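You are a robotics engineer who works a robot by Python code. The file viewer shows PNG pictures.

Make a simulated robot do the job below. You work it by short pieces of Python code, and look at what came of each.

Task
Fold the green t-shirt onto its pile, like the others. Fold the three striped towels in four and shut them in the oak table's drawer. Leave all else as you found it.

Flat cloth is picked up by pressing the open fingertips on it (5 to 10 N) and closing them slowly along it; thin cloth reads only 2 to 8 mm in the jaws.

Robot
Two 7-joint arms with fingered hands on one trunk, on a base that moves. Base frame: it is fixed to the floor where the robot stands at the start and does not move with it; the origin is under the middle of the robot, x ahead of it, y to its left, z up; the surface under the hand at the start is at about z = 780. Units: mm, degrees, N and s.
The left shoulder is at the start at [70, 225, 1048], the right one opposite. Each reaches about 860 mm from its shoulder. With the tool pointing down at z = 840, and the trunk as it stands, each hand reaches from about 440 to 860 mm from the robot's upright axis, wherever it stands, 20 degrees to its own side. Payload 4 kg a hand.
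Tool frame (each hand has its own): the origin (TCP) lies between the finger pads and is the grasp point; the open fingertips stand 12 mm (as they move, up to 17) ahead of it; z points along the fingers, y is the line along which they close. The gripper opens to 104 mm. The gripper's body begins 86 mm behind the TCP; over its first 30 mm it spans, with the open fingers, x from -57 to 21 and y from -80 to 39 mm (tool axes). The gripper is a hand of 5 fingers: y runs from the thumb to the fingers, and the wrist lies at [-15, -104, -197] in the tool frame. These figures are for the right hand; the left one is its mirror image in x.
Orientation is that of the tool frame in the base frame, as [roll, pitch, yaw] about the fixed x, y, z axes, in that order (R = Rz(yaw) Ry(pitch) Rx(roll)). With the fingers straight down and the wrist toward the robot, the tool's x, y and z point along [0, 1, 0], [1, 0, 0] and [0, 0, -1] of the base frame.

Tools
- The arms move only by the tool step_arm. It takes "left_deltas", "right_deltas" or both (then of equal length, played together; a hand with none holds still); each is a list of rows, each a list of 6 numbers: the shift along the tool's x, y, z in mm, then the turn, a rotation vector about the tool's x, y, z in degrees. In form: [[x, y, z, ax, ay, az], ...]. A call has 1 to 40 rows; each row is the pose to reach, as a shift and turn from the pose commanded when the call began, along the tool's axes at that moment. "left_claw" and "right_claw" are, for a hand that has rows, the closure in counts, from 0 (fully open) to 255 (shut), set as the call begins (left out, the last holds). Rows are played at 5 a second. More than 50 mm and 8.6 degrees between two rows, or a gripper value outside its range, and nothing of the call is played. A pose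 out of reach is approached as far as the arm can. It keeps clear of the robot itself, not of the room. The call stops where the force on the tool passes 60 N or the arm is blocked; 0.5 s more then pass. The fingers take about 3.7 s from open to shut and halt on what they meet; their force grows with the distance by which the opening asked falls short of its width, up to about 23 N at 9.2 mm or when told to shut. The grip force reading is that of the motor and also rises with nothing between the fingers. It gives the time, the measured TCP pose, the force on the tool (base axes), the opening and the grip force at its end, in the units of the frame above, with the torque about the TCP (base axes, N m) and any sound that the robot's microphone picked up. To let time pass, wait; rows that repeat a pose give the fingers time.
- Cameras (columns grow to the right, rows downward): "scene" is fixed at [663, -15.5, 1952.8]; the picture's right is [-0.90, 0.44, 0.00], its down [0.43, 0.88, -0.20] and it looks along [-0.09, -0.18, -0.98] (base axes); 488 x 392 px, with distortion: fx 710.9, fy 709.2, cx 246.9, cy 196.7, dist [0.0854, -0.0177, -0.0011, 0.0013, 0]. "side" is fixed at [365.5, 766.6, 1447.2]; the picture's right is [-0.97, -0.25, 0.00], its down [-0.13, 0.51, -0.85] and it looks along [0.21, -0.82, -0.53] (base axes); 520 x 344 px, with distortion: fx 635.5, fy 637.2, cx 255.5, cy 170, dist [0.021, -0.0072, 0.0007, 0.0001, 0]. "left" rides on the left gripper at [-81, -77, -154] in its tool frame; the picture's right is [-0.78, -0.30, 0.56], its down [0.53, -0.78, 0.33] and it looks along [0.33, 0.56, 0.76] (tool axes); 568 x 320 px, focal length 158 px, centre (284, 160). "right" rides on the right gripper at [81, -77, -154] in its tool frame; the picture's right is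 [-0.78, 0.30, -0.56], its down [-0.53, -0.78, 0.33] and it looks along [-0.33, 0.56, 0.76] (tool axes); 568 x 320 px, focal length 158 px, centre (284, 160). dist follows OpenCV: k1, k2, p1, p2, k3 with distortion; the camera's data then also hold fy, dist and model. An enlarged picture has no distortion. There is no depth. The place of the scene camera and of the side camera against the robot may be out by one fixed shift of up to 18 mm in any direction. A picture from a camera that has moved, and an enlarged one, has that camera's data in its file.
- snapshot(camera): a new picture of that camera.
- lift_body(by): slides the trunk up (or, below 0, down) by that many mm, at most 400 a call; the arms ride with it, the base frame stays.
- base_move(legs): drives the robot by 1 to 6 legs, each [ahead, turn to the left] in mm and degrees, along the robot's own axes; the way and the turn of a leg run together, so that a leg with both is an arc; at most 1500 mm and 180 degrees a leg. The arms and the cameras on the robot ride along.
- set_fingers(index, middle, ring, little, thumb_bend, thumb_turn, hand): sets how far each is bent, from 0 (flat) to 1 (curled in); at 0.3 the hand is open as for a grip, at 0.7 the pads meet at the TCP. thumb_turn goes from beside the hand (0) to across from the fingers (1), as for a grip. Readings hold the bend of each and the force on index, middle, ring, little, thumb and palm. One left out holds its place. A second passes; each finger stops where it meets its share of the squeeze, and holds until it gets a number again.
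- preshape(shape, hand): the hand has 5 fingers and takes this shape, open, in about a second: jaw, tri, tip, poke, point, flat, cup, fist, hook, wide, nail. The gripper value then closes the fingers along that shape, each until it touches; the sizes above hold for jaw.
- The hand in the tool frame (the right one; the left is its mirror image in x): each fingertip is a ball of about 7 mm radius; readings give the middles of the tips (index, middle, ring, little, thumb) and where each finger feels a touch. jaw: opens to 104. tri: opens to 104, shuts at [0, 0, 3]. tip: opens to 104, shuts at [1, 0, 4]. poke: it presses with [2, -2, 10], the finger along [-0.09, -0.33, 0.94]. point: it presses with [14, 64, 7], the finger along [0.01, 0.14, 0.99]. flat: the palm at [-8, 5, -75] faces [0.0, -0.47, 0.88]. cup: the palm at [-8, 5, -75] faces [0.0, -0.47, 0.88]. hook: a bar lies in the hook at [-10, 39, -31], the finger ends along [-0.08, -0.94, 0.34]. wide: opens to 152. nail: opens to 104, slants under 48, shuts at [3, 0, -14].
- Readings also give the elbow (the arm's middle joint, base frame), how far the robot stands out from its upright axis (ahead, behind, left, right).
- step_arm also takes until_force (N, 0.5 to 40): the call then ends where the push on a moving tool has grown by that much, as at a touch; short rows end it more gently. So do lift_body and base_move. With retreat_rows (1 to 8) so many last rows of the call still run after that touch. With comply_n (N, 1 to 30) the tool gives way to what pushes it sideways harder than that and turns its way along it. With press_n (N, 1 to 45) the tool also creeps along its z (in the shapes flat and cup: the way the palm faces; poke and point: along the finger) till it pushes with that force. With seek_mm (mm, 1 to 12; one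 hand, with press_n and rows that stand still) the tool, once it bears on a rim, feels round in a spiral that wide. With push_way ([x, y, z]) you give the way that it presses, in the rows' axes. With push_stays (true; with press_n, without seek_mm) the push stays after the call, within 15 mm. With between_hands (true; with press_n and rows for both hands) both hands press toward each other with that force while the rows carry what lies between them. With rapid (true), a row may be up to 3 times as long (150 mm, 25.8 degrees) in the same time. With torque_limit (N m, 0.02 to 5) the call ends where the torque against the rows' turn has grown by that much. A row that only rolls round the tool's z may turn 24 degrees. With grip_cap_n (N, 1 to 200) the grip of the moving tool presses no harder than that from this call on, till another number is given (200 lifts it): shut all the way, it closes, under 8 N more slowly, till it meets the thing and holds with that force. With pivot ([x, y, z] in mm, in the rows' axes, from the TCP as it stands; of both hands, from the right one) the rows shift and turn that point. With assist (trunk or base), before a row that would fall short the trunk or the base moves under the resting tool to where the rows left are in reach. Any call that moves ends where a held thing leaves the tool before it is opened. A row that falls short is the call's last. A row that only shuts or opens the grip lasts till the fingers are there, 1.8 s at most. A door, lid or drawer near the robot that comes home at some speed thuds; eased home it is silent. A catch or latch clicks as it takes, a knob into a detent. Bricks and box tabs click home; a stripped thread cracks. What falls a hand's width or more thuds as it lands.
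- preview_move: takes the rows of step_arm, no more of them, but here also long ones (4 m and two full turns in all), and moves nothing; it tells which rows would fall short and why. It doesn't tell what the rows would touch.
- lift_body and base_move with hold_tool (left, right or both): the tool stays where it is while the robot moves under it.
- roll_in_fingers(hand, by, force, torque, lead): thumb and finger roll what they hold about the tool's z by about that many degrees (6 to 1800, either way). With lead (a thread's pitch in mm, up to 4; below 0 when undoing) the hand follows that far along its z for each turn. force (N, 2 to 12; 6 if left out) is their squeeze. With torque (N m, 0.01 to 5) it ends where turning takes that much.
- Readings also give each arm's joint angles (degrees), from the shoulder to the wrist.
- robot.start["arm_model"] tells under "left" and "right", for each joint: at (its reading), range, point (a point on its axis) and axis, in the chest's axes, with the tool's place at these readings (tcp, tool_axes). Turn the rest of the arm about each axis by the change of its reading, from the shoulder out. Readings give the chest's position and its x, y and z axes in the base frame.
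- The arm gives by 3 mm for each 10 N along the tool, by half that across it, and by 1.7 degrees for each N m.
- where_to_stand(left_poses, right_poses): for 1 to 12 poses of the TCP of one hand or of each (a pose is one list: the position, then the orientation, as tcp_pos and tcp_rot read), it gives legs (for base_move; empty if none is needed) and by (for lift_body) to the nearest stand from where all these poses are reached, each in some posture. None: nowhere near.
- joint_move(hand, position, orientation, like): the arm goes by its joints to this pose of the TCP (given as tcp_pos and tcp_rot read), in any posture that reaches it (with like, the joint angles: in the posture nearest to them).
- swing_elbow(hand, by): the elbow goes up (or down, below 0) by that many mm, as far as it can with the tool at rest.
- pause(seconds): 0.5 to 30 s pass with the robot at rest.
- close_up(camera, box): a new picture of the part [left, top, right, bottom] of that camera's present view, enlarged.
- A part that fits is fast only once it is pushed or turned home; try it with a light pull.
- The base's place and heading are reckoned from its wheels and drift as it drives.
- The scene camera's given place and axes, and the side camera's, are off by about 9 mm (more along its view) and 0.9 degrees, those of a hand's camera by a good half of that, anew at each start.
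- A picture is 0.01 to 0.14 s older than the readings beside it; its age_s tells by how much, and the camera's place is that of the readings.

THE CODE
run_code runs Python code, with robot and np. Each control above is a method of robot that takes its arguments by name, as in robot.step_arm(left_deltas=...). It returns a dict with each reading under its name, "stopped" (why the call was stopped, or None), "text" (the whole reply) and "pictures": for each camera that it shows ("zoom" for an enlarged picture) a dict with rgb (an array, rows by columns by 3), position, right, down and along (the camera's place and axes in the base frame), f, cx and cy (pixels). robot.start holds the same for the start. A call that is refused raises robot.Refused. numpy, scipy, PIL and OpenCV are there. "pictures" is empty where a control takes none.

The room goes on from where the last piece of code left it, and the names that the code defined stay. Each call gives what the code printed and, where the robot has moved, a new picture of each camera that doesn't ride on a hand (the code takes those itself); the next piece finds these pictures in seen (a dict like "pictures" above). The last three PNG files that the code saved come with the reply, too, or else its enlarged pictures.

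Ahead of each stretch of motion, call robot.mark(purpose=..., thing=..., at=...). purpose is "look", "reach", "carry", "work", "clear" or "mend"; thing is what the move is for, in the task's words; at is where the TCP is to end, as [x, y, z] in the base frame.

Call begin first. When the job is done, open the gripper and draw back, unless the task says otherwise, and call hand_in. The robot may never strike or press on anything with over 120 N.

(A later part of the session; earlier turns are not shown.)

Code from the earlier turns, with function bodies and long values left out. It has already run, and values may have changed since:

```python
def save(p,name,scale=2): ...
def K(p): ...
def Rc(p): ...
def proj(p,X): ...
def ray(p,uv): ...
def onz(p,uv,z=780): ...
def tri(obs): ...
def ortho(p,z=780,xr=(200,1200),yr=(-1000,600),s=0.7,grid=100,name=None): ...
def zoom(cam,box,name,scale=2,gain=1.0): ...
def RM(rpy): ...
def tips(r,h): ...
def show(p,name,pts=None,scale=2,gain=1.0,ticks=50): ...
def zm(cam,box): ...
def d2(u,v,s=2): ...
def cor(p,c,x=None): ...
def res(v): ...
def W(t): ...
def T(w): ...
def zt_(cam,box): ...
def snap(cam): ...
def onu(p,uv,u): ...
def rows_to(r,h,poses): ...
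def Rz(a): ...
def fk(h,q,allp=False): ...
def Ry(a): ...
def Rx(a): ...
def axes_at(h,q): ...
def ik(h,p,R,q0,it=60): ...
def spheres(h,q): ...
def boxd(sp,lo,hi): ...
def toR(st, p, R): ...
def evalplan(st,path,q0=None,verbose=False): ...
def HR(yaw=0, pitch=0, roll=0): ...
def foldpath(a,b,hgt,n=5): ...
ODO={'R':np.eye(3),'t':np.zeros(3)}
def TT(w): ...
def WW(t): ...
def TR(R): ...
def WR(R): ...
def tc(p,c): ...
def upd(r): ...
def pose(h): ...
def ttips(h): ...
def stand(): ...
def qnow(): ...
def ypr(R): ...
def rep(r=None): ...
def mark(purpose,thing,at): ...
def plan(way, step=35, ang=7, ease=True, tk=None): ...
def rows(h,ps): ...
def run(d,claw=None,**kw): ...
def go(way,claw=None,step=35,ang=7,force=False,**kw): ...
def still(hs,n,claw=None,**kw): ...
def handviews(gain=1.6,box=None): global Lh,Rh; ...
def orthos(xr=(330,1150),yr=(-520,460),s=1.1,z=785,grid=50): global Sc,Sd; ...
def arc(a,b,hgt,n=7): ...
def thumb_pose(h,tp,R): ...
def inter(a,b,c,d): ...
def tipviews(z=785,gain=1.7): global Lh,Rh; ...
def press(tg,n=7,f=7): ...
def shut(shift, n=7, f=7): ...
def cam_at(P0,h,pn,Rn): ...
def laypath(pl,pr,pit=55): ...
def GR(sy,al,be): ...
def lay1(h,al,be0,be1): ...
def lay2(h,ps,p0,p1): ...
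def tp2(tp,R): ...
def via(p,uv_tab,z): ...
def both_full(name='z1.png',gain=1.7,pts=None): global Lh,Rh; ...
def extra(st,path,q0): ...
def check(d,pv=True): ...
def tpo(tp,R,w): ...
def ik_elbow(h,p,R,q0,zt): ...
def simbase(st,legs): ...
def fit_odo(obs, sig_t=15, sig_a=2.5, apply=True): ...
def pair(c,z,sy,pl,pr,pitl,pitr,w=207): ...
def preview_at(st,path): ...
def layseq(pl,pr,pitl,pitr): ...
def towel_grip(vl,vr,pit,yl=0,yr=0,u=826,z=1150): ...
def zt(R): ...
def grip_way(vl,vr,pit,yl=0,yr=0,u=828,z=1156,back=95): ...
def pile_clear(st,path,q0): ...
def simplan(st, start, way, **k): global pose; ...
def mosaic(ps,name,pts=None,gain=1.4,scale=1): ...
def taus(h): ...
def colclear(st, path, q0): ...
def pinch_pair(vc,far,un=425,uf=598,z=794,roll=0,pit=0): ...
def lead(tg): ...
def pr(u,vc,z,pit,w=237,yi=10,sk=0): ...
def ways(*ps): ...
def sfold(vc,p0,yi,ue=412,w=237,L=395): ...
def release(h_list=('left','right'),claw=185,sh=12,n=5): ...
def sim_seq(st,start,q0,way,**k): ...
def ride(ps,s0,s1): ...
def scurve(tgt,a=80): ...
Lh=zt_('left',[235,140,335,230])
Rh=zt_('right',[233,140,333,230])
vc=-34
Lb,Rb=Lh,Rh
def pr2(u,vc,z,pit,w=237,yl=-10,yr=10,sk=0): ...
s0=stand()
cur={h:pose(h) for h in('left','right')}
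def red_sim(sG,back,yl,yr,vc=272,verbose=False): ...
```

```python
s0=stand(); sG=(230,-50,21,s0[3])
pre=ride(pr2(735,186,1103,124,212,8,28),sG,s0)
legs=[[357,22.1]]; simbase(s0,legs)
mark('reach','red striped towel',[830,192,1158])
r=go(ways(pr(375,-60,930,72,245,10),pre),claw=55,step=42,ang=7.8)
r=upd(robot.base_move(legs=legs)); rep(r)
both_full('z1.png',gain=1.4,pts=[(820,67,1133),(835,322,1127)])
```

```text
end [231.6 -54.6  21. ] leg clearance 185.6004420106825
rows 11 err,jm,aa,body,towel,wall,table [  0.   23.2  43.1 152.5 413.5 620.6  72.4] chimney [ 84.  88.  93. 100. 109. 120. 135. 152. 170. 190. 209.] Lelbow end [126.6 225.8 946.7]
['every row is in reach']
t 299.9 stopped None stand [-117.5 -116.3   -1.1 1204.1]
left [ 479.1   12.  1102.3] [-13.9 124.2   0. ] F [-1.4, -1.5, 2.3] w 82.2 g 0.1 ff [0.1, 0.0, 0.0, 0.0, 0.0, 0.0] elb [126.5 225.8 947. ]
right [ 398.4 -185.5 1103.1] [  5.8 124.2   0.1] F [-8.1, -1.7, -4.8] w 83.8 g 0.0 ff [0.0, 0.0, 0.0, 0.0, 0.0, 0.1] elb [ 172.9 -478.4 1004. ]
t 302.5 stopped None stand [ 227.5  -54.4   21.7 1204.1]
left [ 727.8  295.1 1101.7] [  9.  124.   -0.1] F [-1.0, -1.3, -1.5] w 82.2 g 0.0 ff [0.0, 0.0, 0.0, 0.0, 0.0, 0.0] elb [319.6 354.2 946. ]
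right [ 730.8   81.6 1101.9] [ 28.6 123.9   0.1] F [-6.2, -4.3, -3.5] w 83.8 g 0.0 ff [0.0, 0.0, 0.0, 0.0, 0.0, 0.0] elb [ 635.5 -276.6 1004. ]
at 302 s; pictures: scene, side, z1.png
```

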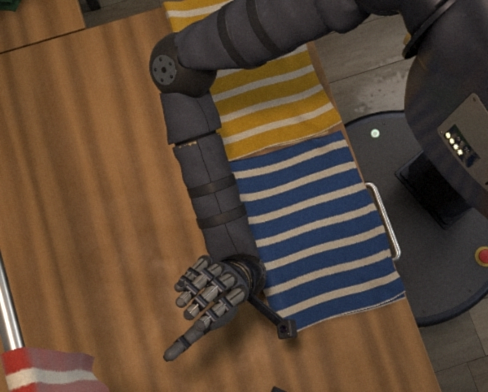

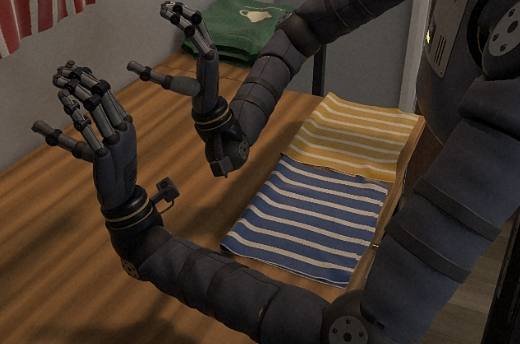

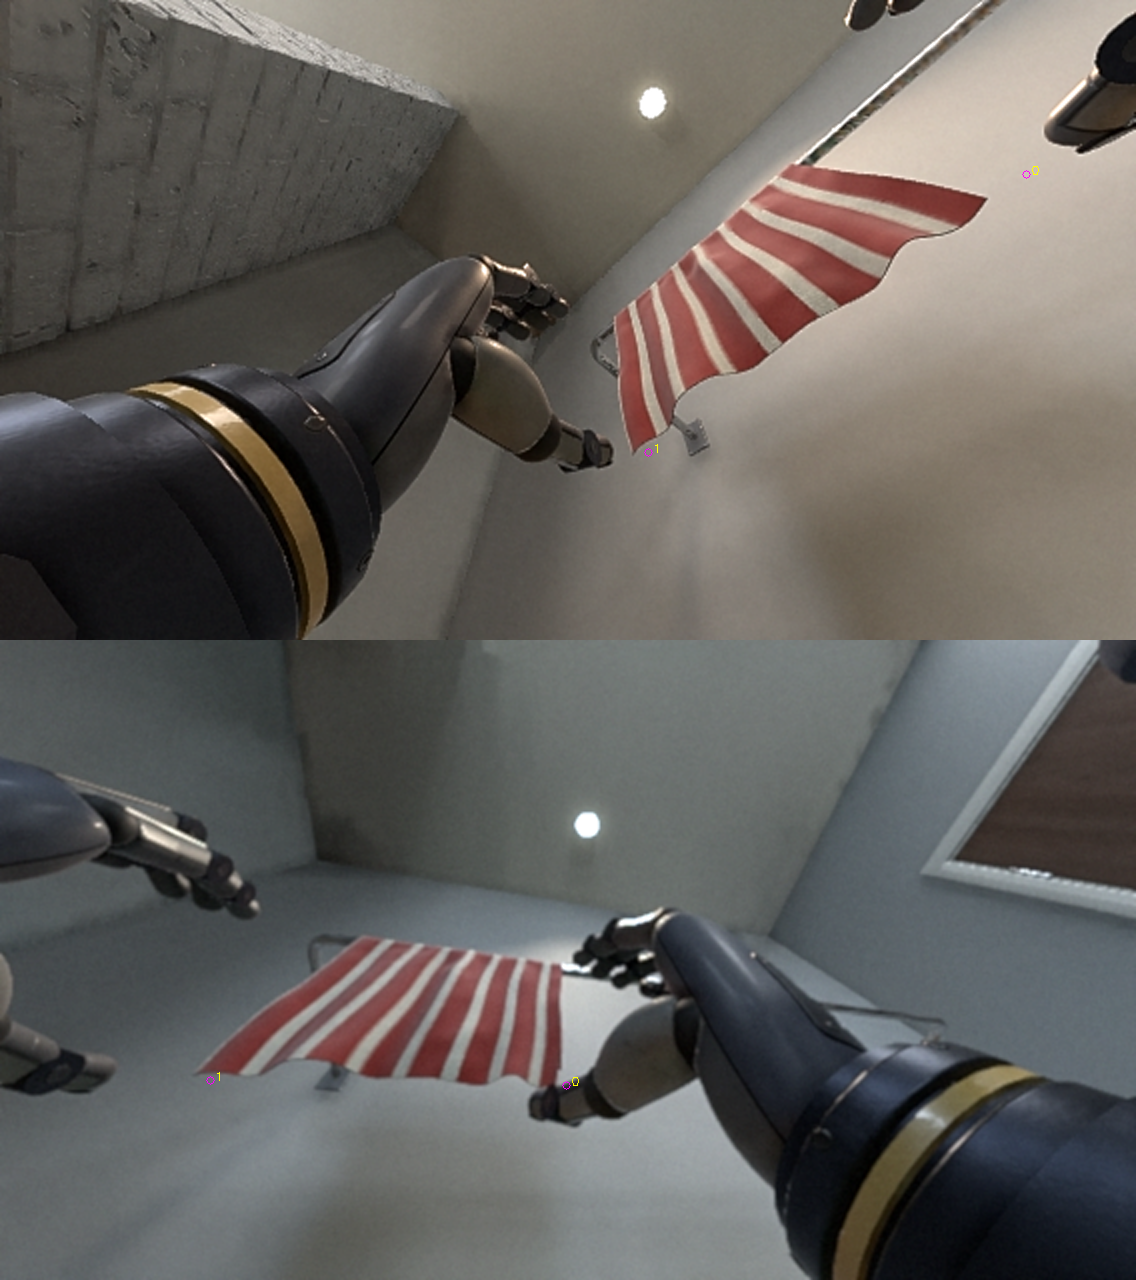

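```python
L1=zt_('left',[270,170,390,250]); L2=zt_('left',[400,70,520,150]); R1=zt_('right',[70,170,190,250]); R2=zt_('right',[210,170,330,250])
mosaic([L1,L2,R1,R2],'a.png')
pts=np.vstack([ttips('left')[[0,4]],ttips('right')[[0,4]]])
A=zt_('scene',[60,240,260,392]); show(A,'b.png',pts,gain=1.5)
C=zt_('side',[0,0,240,160]); show(C,'c.png',pts,gain=1.6)
```

```text
tile 568 320
at 302 s; pictures: a.png, b.png, c.png
```

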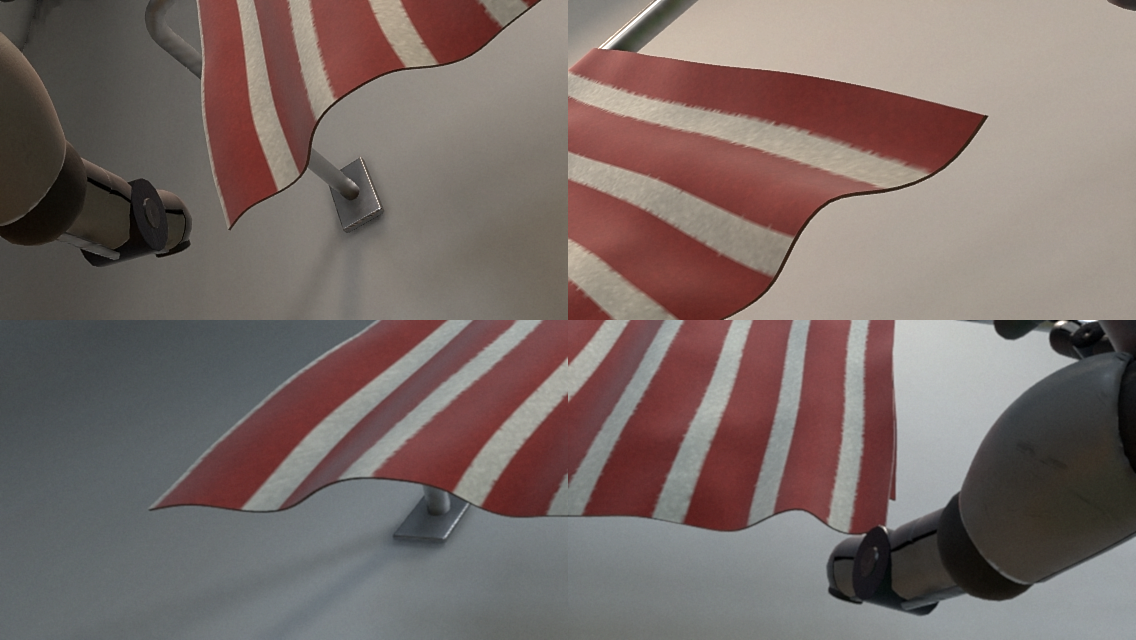

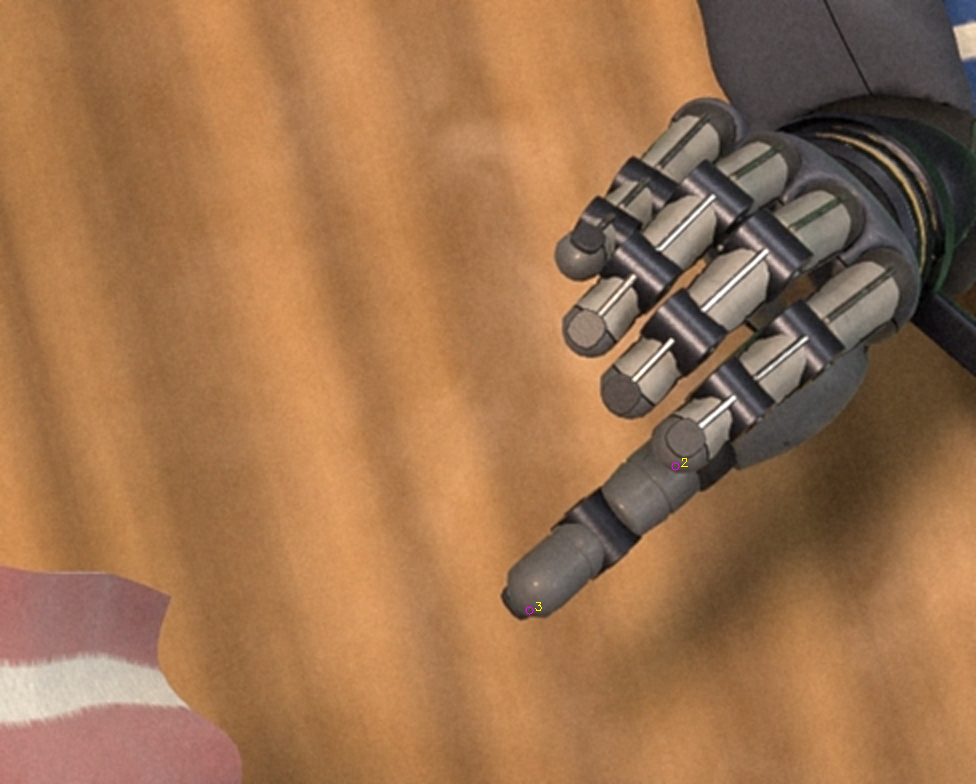

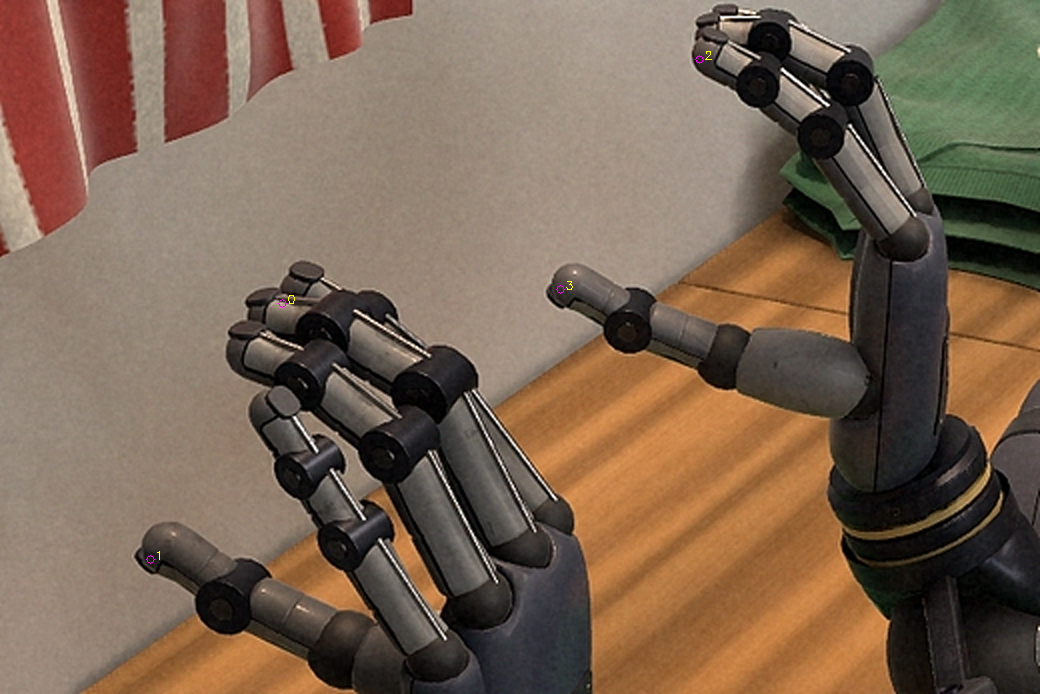

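```python
tr=ttips('right')
print(onz(A,d2(684,440),tr[0][2])-tr[0],onz(A,d2(537,584),tr[4][2])-tr[4])
print('Lc',tri([(L1,(230,229)),(R1,(149,190))]))
print('Ls',tri([(L1,(289,184)),(R1,(260,192))]))
print('Ls2',tri([(L1,(325,110)),(R1,(356,158))]))
print('Rs',tri([(L2,(338,184)),(R2,(271,209))]))
print('Rs2',tri([(L2,(217,258)),(R2,(193,201))]))
print('Rc',tri([(L2,(419,116)),(A,d2(169,597))]))
```

```text
[-3.6 -4.8  0. ] [-3.4 -5.3  0. ]
Lc (array([ 833.8,  334.6, 1129.9]), [1.2372206124051803, 1.2372206124052156])
Ls (array([ 836.8,  304.5, 1135.5]), [1.7570316704934354, 1.7570316704934368])
Ls2 (array([ 821.7,  272.9, 1141. ]), [1.6490240498008504, 1.6490240498008977])
Rs (array([ 841.1,   91.6, 1151. ]), [1.2745037574096063, 1.2745037574096585])
Rs2 (array([ 836.4,  125.6, 1148. ]), [1.2971865051662252, 1.2971865051662423])
Rc (array([ 825.7,   73.2, 1142.1]), [4.067927343702264, 4.067927343702354])
at 302 s; pictures: none, as the robot has not moved
```

```python
Rl,Rr=HR(8,124),HR(28,124)
way={'left':[([802,303,1122],Rl),([839,308,1156],Rl)],'right':[([806,83,1133],Rr),([842,93,1168],Rr)]}
r=go(way,claw=75,step=25)
Lh=zt_('left',[215,110,375,270]);Rh=zt_('right',[193,110,353,270])
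show(Lh,'h1.png',[pose('left')[0]],gain=1.4); show(Rh,'h2.png',[pose('right')[0]],gain=1.4)
```

```text
rows 6 err,jm,aa,body,towel,wall,table [  0.   19.4  46.9 138.5 123.7 255.7  70.2] chimney [208. 224. 237. 246. 252. 256.] Lelbow end [425.  322.6 998.1]
['every row is in reach']
t 304.2 stopped None stand [ 226.7  -54.8   21.8 1204. ]
left [ 838.4  307.8 1156.5] [  8.  123.9   0.1] F [-1.3, -1.8, -1.1] w 74.8 g 0.1 ff [0.1, 0.1, 0.0, 0.0, 0.1, 0.0] elb [423.5 322.3 998. ]
right [ 840.8   92.7 1169.1] [ 28.1 124.1   0.1] F [-6.1, -3.5, -5.3] w 75.6 g 0.0 ff [0.1, 0.0, 0.0, 0.0, 0.1, 0.0] elb [ 663.7 -257.5 1045. ]
at 304 s; pictures: scene, side, h1.png, h2.png
```

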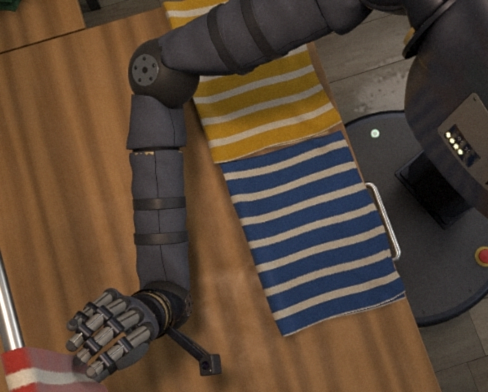

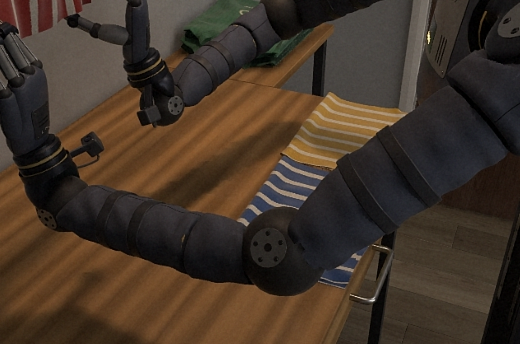

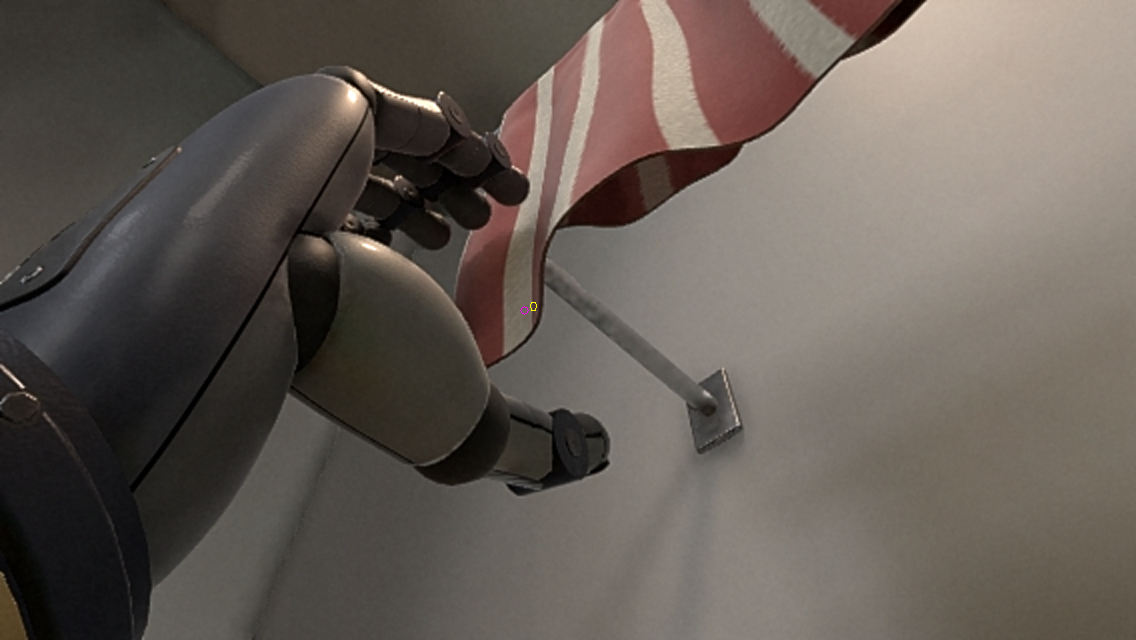

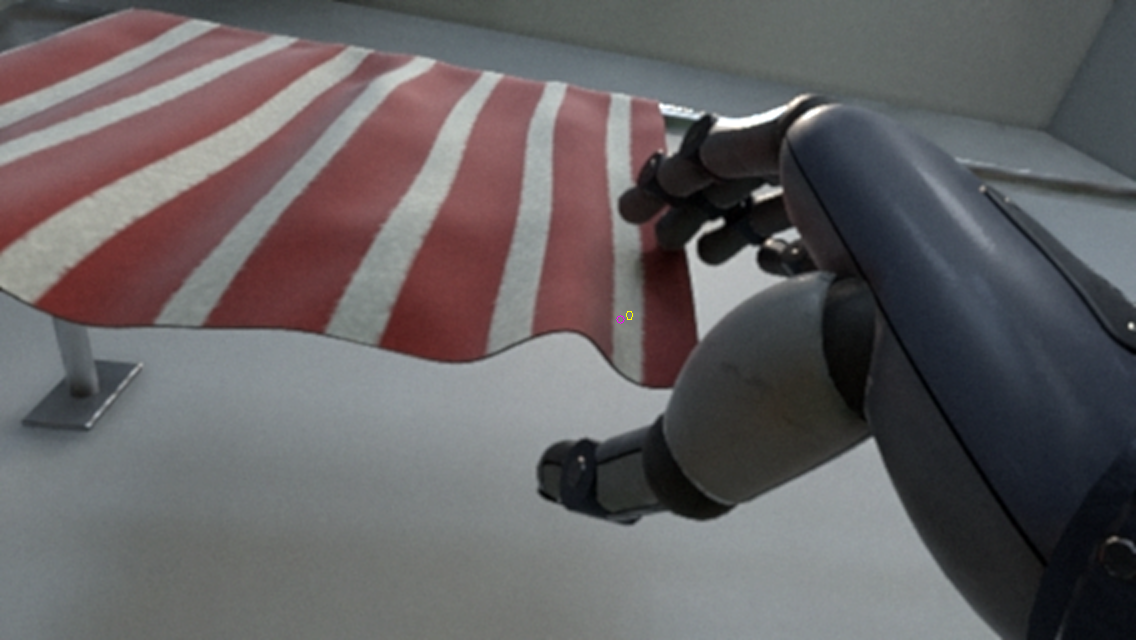

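```python
a=tri([(L1,(289,184)),(R1,(260,192)),(Lh,d2(518,348))]); b=tri([(L2,(338,184)),(R2,(271,209)),(Rh,d2(627,376))])
print(a,b)
for h,x in(('left',a[0]),('right',b[0])):
    p,R=pose(h); print(h,'edge in tool',R.T@(x-p),x-p)
```

```text
(array([ 835.2,  303.7, 1134. ]), [1.5915900707667, 2.0035165750957984, 0.6774465194586368]) (array([ 843.9,   91. , 1152.1]), [2.581550599281079, 0.14980933670458613, 2.4632465067471085])
left edge in tool [ -3.6 -16.6 -15.7] [ -3.2  -4.1 -22.5]
right edge in tool [ -3.  -15.2  -7.9] [  3.1  -1.7 -17. ]
at 304 s; pictures: none, as the robot has not moved
```

```python
n=13
a={'left_deltas':[[0,0,-2*min(1,(i+1)/3),0,0,0] for i in range(n)],'right_deltas':[[0,0,5*min(1,(i+1)/3),0,0,0] for i in range(n)],'left_claw':255,'right_claw':255}
r=upd(robot.step_arm(**a)); rep(r)
assert r['left_width']<6 and r['right_width']<6
ODO['t']=ODO['t']+np.array([-3.5,-5,0.])
mark('carry','red striped towel',[440,140,1270])
r=go(ways(pr2(772,200,1215,120,222,8,28),pr2(680,222,1272,106,232,8,28)),step=32)
both_full('z1.png',gain=1.4)
```

```text
t 307.4 stopped None stand [ 226.7  -54.8   21.8 1204.1]
left [ 836.4  307.6 1155.5] [  7.9 123.9   0.1] F [0.0, -1.9, -0.1] w 0.0 g 21.0 ff [0.1, 0.0, 0.1, 0.0, 0.0, 0.0] elb [421.4 322.9 996. ]
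right [ 844.7   95.  1171.5] [ 28.1 124.    0.1] F [-7.3, -4.3, -5.0] w 0.0 g 23.0 ff [0.0, 0.0, 0.1, 0.1, 0.0, 0.0] elb [ 665.3 -255.2 1046. ]
rows 7 err,jm,aa,body,towel,wall,table [  0.   17.6  46.6 144.8 103.2 275.5 141.9] chimney [246. 230. 210. 183. 155. 134. 122.] Lelbow end [258.9 387.5 956.7]
['every row is in reach']
t 310.5 stopped None stand [ 223.2  -59.8   21.8 1203.7]
left [ 679.8  337.6 1271.4] [  8.2 106.4  -0.3] F [-0.3, -2.1, -1.7] w 0.0 g 23.1 ff [0.1, 0.0, 0.0, 0.1, 0.1, 0.0] elb [255.9 398.8 966. ]
right [ 679.7  106.1 1271.4] [ 27.8 106.    0. ] F [-6.0, -1.1, -2.1] w 0.0 g 22.8 ff [0.1, 0.1, 0.0, 0.0, 0.1, 0.2] elb [ 662.  -261.2 1047. ]
at 311 s; pictures: scene, side, z1.png
```

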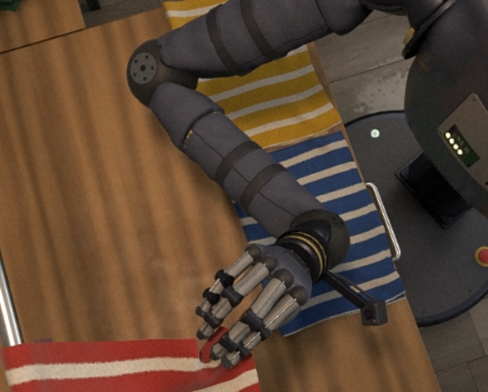

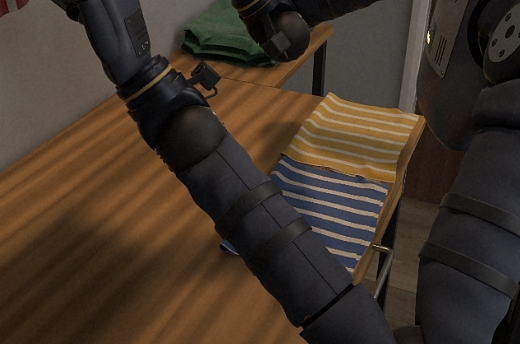

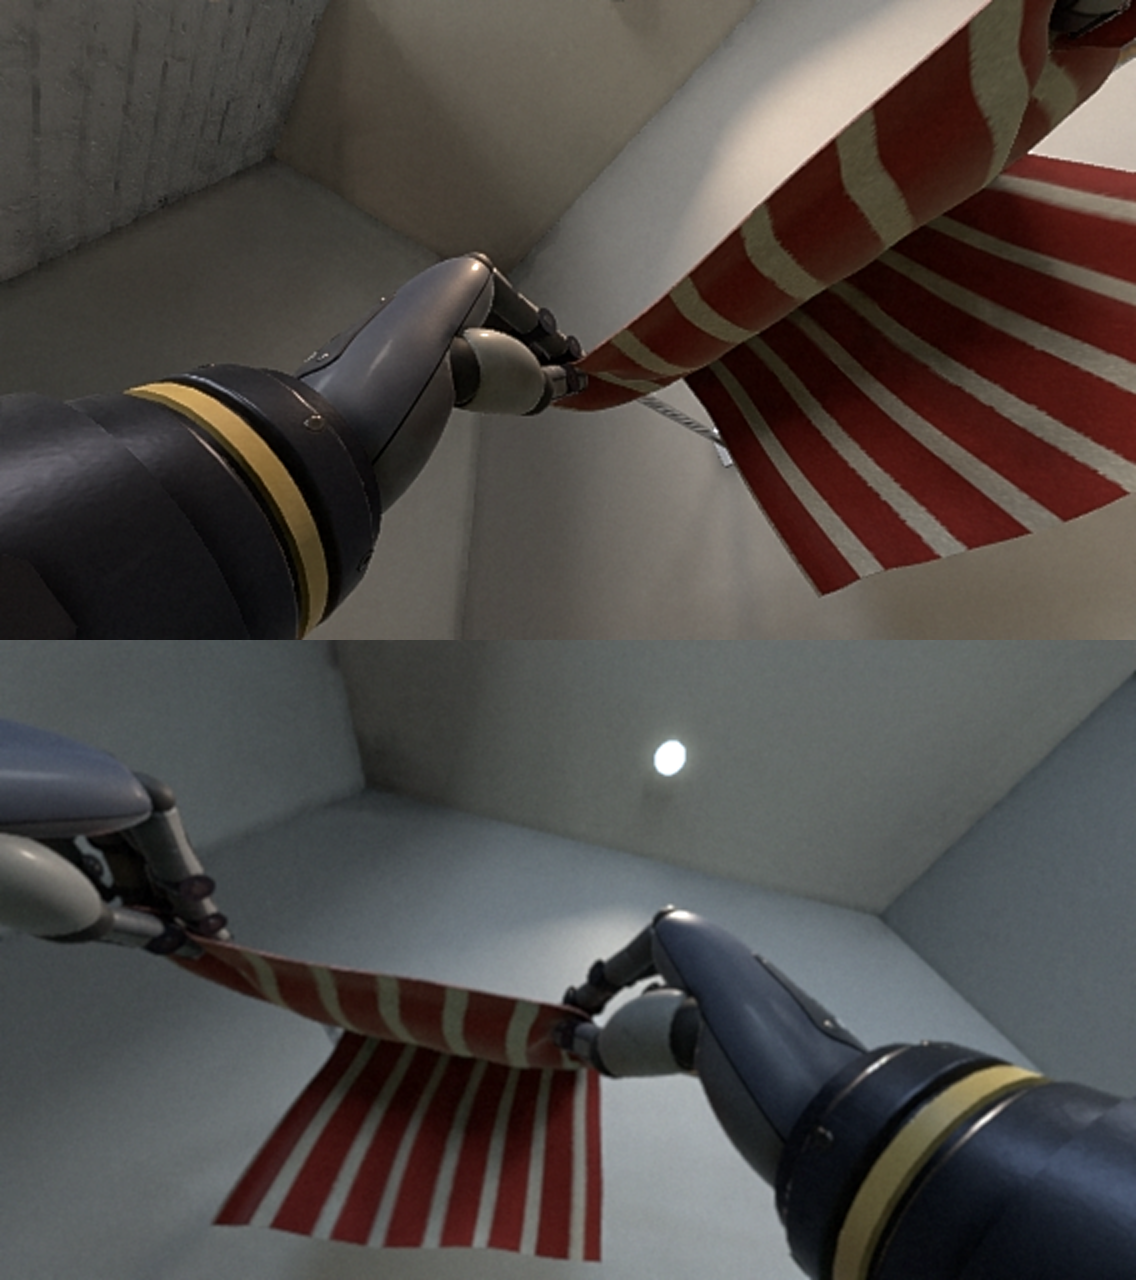

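```python
Lh=zt_('left',[245,150,325,220]);Rh=zt_('right',[243,150,323,220])
mosaic([Lh,Rh],'a.png',gain=1.9)
s0=stand(); cur={h:pose(h) for h in('left','right')}
vc=276
P=lambda u,z,p,v=None,w=233,sk=0:pr2(u,vc if v is None else v,z,p,w,8,28,sk)
for back in(235,255,275):
    sF=(s0[0]-back*np.cos(np.radians(s0[2])),s0[1]-back*np.sin(np.radians(s0[2])),s0[2],s0[3])
    e,ch,q,end,d=sim_seq(sF,ride(cur,s0,sF),qnow(),ways(P(362,1205,101,vc-25),P(358,1150,94),P(420,1100,82),P(560,1030,64),P(705,975,52))); print(back,np.round(sF),e,ch,[x[:100] for x in preview_at(sF,d)])
    e,ch,q,end,d=sim_seq(sF,end,q,ways(P(620,962,50),P(548,914,48),P(488,858,46),P(440,807,47),P(372,828,50))); print('   ',e,ch)
```

```text
tile 568 320
235 [   5. -147.   22. 1204.] [  0.  18.  75.  81. 287. 370. 124.] 65.0 ['every row is in reach']
    [  0.  21.  87.  82. 300. 394.  41.] 65.0
255 [ -14. -154.   22. 1204.] [  0.  19.  75.  95. 287. 370. 135.] 65.0 ['every row is in reach']
    [  0.  21.  87.  81. 300. 394.  41.] 65.0
275 [ -32. -162.   22. 1204.] [  3.   5.  75.  98. 287. 370. 147.] 66.0 ['every row is in reach']
    [  0.  21.  87.  81. 300. 394.  41.] 65.0
at 311 s; pictures: scene, side, a.png
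```

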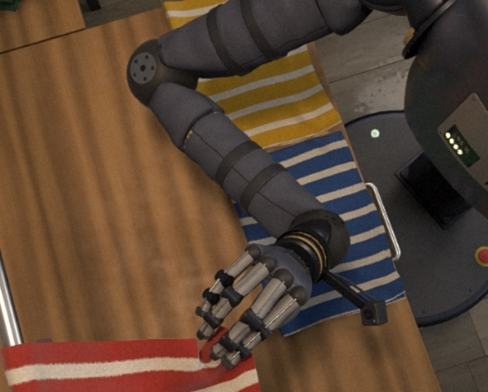

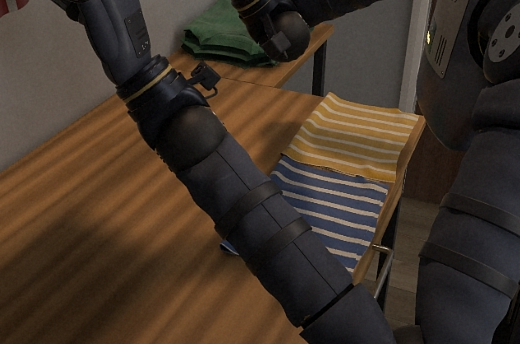

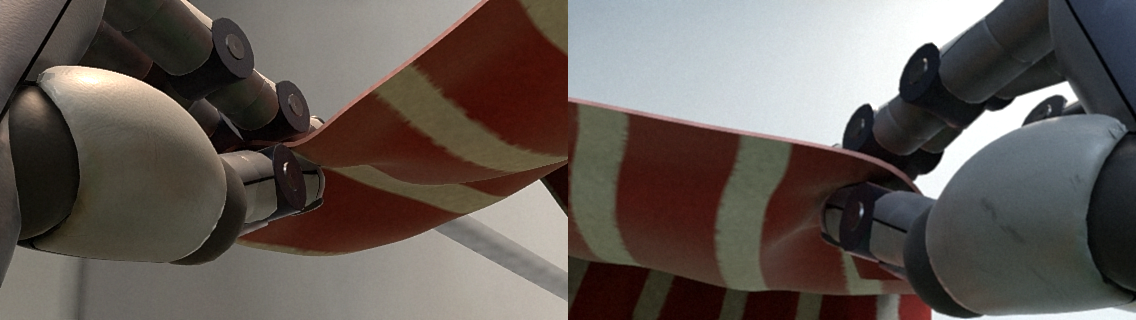

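```python
r=upd(robot.base_move(legs=[[-252,0]])); rep(r)
both_full('z1.png',gain=1.4)
```

```text
t 312.9 stopped None stand [  -4.3 -152.3   21.9 1203.7]
left [ 451.4  246.1 1271.4] [  8.3 105.9  -0.1] F [-0.2, -2.8, -1.0] w 0.0 g 23.0 ff [0.1, 0.0, 0.0, 0.0, 0.0, 0.2] elb [ 26.1 306.7 966. ]
right [ 451.2   14.5 1271.6] [ 27.9 106.   -0. ] F [-4.5, -4.4, -2.8] w 0.0 g 22.5 ff [0.0, 0.1, 0.0, 0.1, 0.0, 0.0] elb [ 434.2 -352.9 1047. ]
at 314 s; pictures: scene, side, z1.png
```

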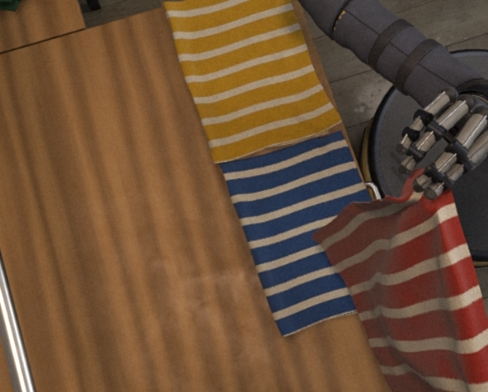

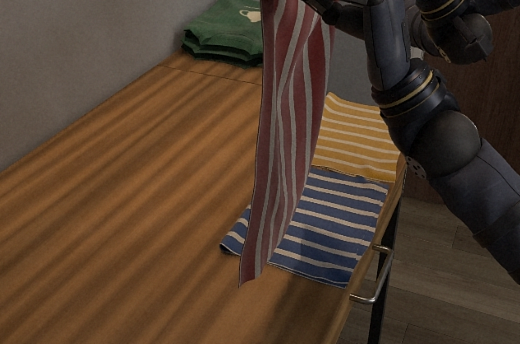

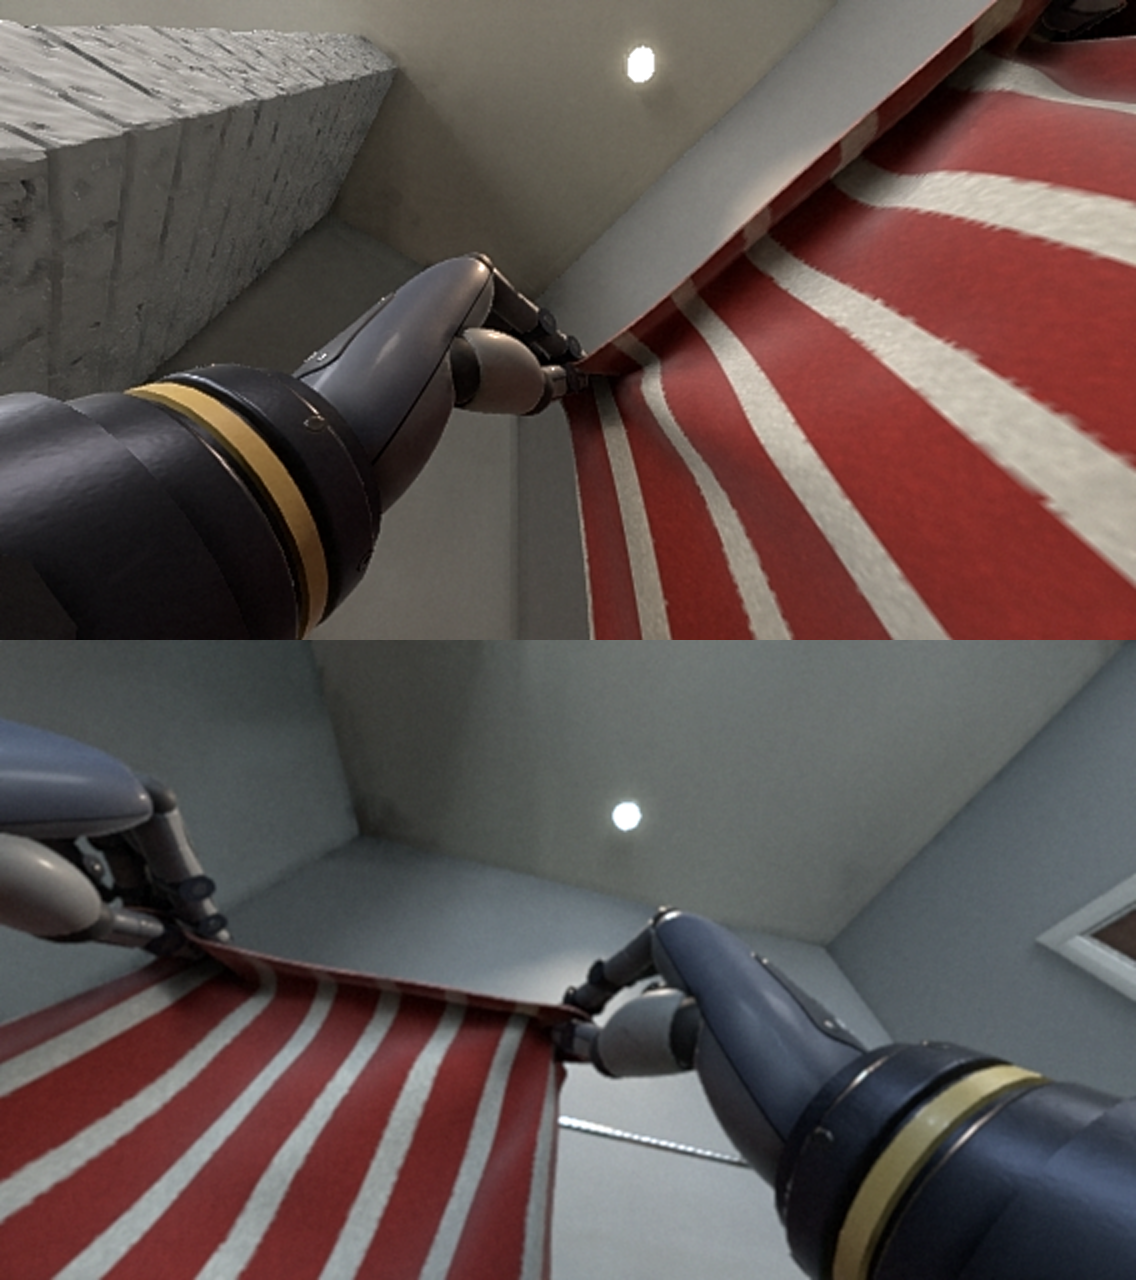

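```python
vc=280
P=lambda u,z,p,v=None,w=231,sk=0:pr2(u,vc if v is None else v,z,p,w,8,28,sk)
wB=ways(P(372,1225,102,vc-25),P(356,1185,99),P(360,1145,93),P(420,1100,82),P(560,1030,64),P(698,975,52))
d=plan(wB,step=27); check(d)
for (c,e),(p,R) in zip(extra(stand(),d,qnow()),d['left']): print(np.round(p),round(c),np.round(e))
```

```text
rows 26 err,jm,aa,body,towel,wall,table [  0.   17.8  74.3  90.5 290.7 376.8 129.5] chimney [117.  82.  61.  68.  83. 107. 118.] Lelbow end [ 184.3  312.7 1088.8]
['every row is in reach']
[ 440.  264. 1271.] 117 [  9. 318. 974.]
[ 429.  282. 1268.] 107 [-10. 328. 983.]
[ 417.  299. 1264.] 97 [-31. 338. 994.]
[ 406.  317. 1257.] 89 [ -52.  346. 1006.]
[ 395.  334. 1249.] 82 [ -72.  353. 1020.]
[ 384.  351. 1239.] 76 [ -90.  359. 1034.]
[ 374.  367. 1228.] 73 [-106.  362. 1048.]
[ 364.  384. 1212.] 70 [-121.  365. 1063.]
[ 356.  395. 1188.] 61 [-132.  365. 1071.]
[ 358.  396. 1160.] 62 [-137.  364. 1073.]
[ 364.  396. 1137.] 63 [-138.  364. 1073.]
[ 385.  396. 1119.] 64 [-125.  364. 1062.]
[ 413.  396. 1104.] 68 [-104.  362. 1047.]
[ 438.  396. 1090.] 70 [ -85.  360. 1034.]
[ 462.  396. 1076.] 72 [ -64.  356. 1022.]
[ 487.  396. 1064.] 77 [ -41.  352. 1012.]
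[ 511.  396. 1052.] 83 [ -18.  346. 1004.]
[ 536.  396. 1041.] 88 [  6. 339. 997.]
[ 559.  396. 1030.] 98 [ 31. 329. 991.]
[ 582.  396. 1020.] 105 [ 54. 327. 994.]
[ 604.  396. 1011.] 107 [  75.  326. 1003.]
[ 625.  396. 1003.] 107 [  96.  328. 1017.]
[645. 396. 995.] 106 [ 117.  329. 1034.]
[664. 396. 987.] 108 [ 138.  328. 1053.]
[681. 396. 981.] 118 [ 161.  323. 1071.]
[698. 396. 975.] 135 [ 184.  313. 1089.]
at 318 s; pictures: scene, side
```

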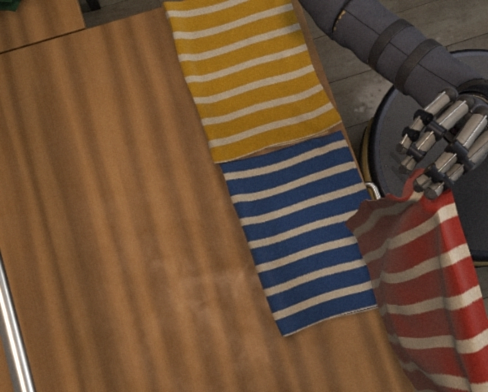

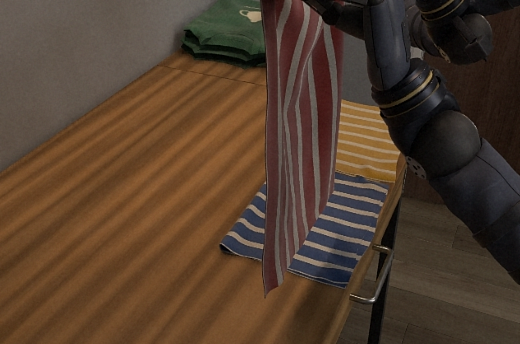

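```python
mark('work','red striped towel',[700,vc,975])
wB=ways(P(368,1228,102,vc-22),P(346,1188,99),P(350,1142,93),P(415,1100,82),P(560,1030,64),P(702,975,52))
r=go(wB,step=26)
orthos(xr=(330,800),yr=(0,520),s=1.5,z=783)
both_full('z1.png',gain=1.4)
```

```text
rows 28 err,jm,aa,body,towel,wall,table [  0.   16.9  74.3  85.8 288.8 372.8 128.4] chimney [117.  82.  64.  64.  75. 102. 106.] Lelbow end [ 190.1  309.  1092.1]
['every row is in reach']
t 324.6 stopped None stand [  -4.8 -152.7   21.9 1203.9]
left [702.2 394.4 975.5] [ 7.9 52.1 -0.1] F [-0.8, -1.1, -0.4] w 0.0 g 23.2 ff [0.1, 0.1, 0.0, 0.1, 0.0, 0.1] elb [ 189.2  308.2 1091. ]
right [702.2 164.6 975.8] [28.2 52.2  0.1] F [-4.8, -2.8, -4.3] w 0.0 g 22.7 ff [0.0, 0.0, 0.1, 0.0, 0.0, 0.1] elb [ 418.  -246.1 1043. ]
at 325 s; pictures: scene, side, o1.png, o2.png, z1.png
```

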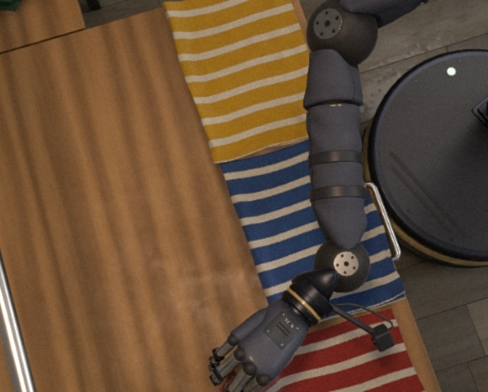

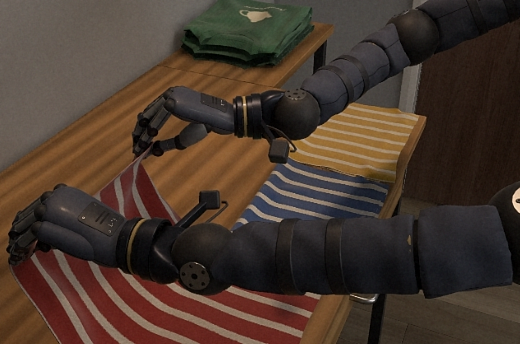

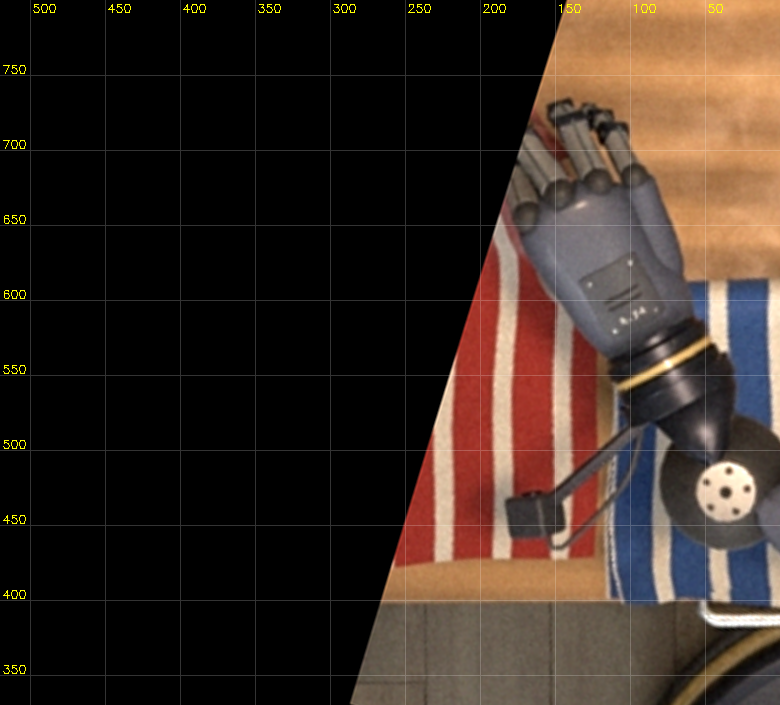

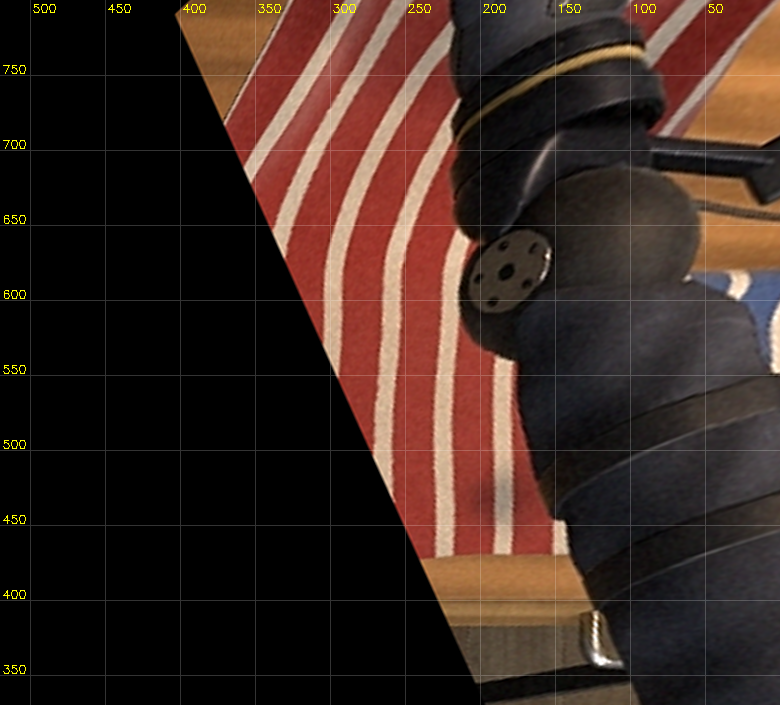

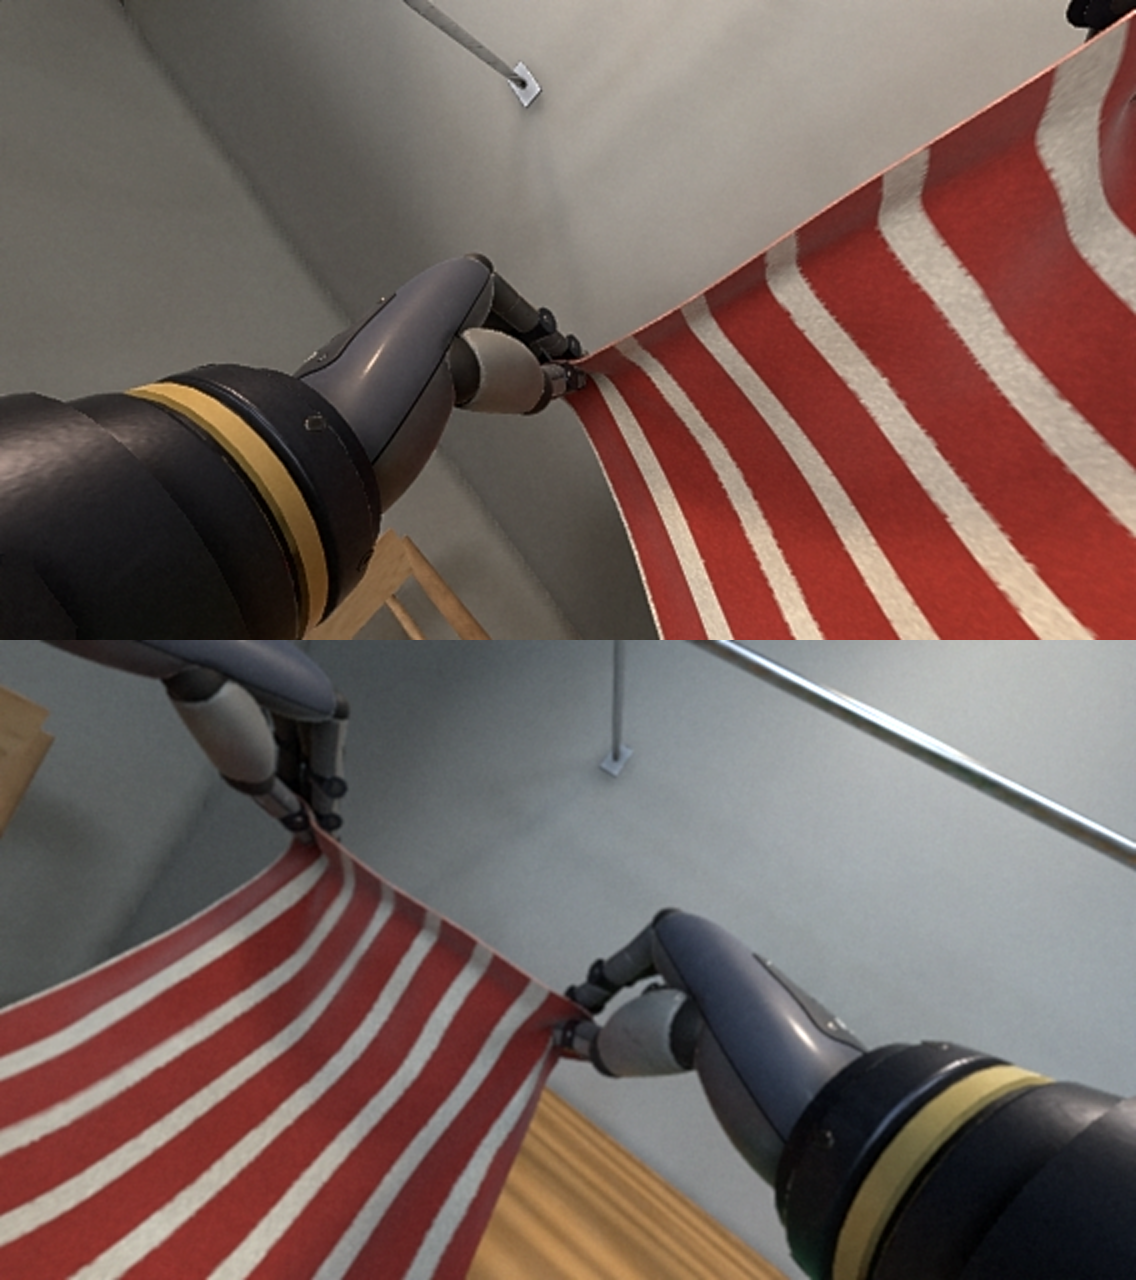

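```python
vc=266
mark('work','red striped towel',[470,vc,820])
r=go(ways(P(638,962,50,271),P(568,914,48,267),P(510,858,46),P(470,819,46)),step=27)
orthos(xr=(330,800),yr=(0,520),s=1.5,z=785)
both_full('z1.png',gain=1.4)
```

```text
rows 12 err,jm,aa,body,towel,wall,table [  0.1  27.1  85.2 100.4 298.6 390.9  47.6] chimney [123. 134. 133. 121. 112.  99.] Lelbow end [-36.7 321.2 975.9]
['every row is in reach']
t 328.0 stopped None stand [  -5.1 -152.6   21.9 1203.7]
left [468.4 381.7 819.2] [ 8.  45.9 -0. ] F [0.4, -2.6, -0.8] w 0.0 g 23.2 ff [0.0, 0.1, 0.0, 0.1, 0.1, 0.1] elb [-38.9 318.9 973. ]
right [468.8 150.4 818.6] [27.8 45.8 -0.1] F [-1.3, -1.4, -0.9] w 0.0 g 23.2 ff [0.0, 0.0, 0.1, 0.1, 0.0, 0.1] elb [ 329.7 -264.3  940. ]
at 328 s; pictures: scene, side, o1.png, o2.png, z1.png
```

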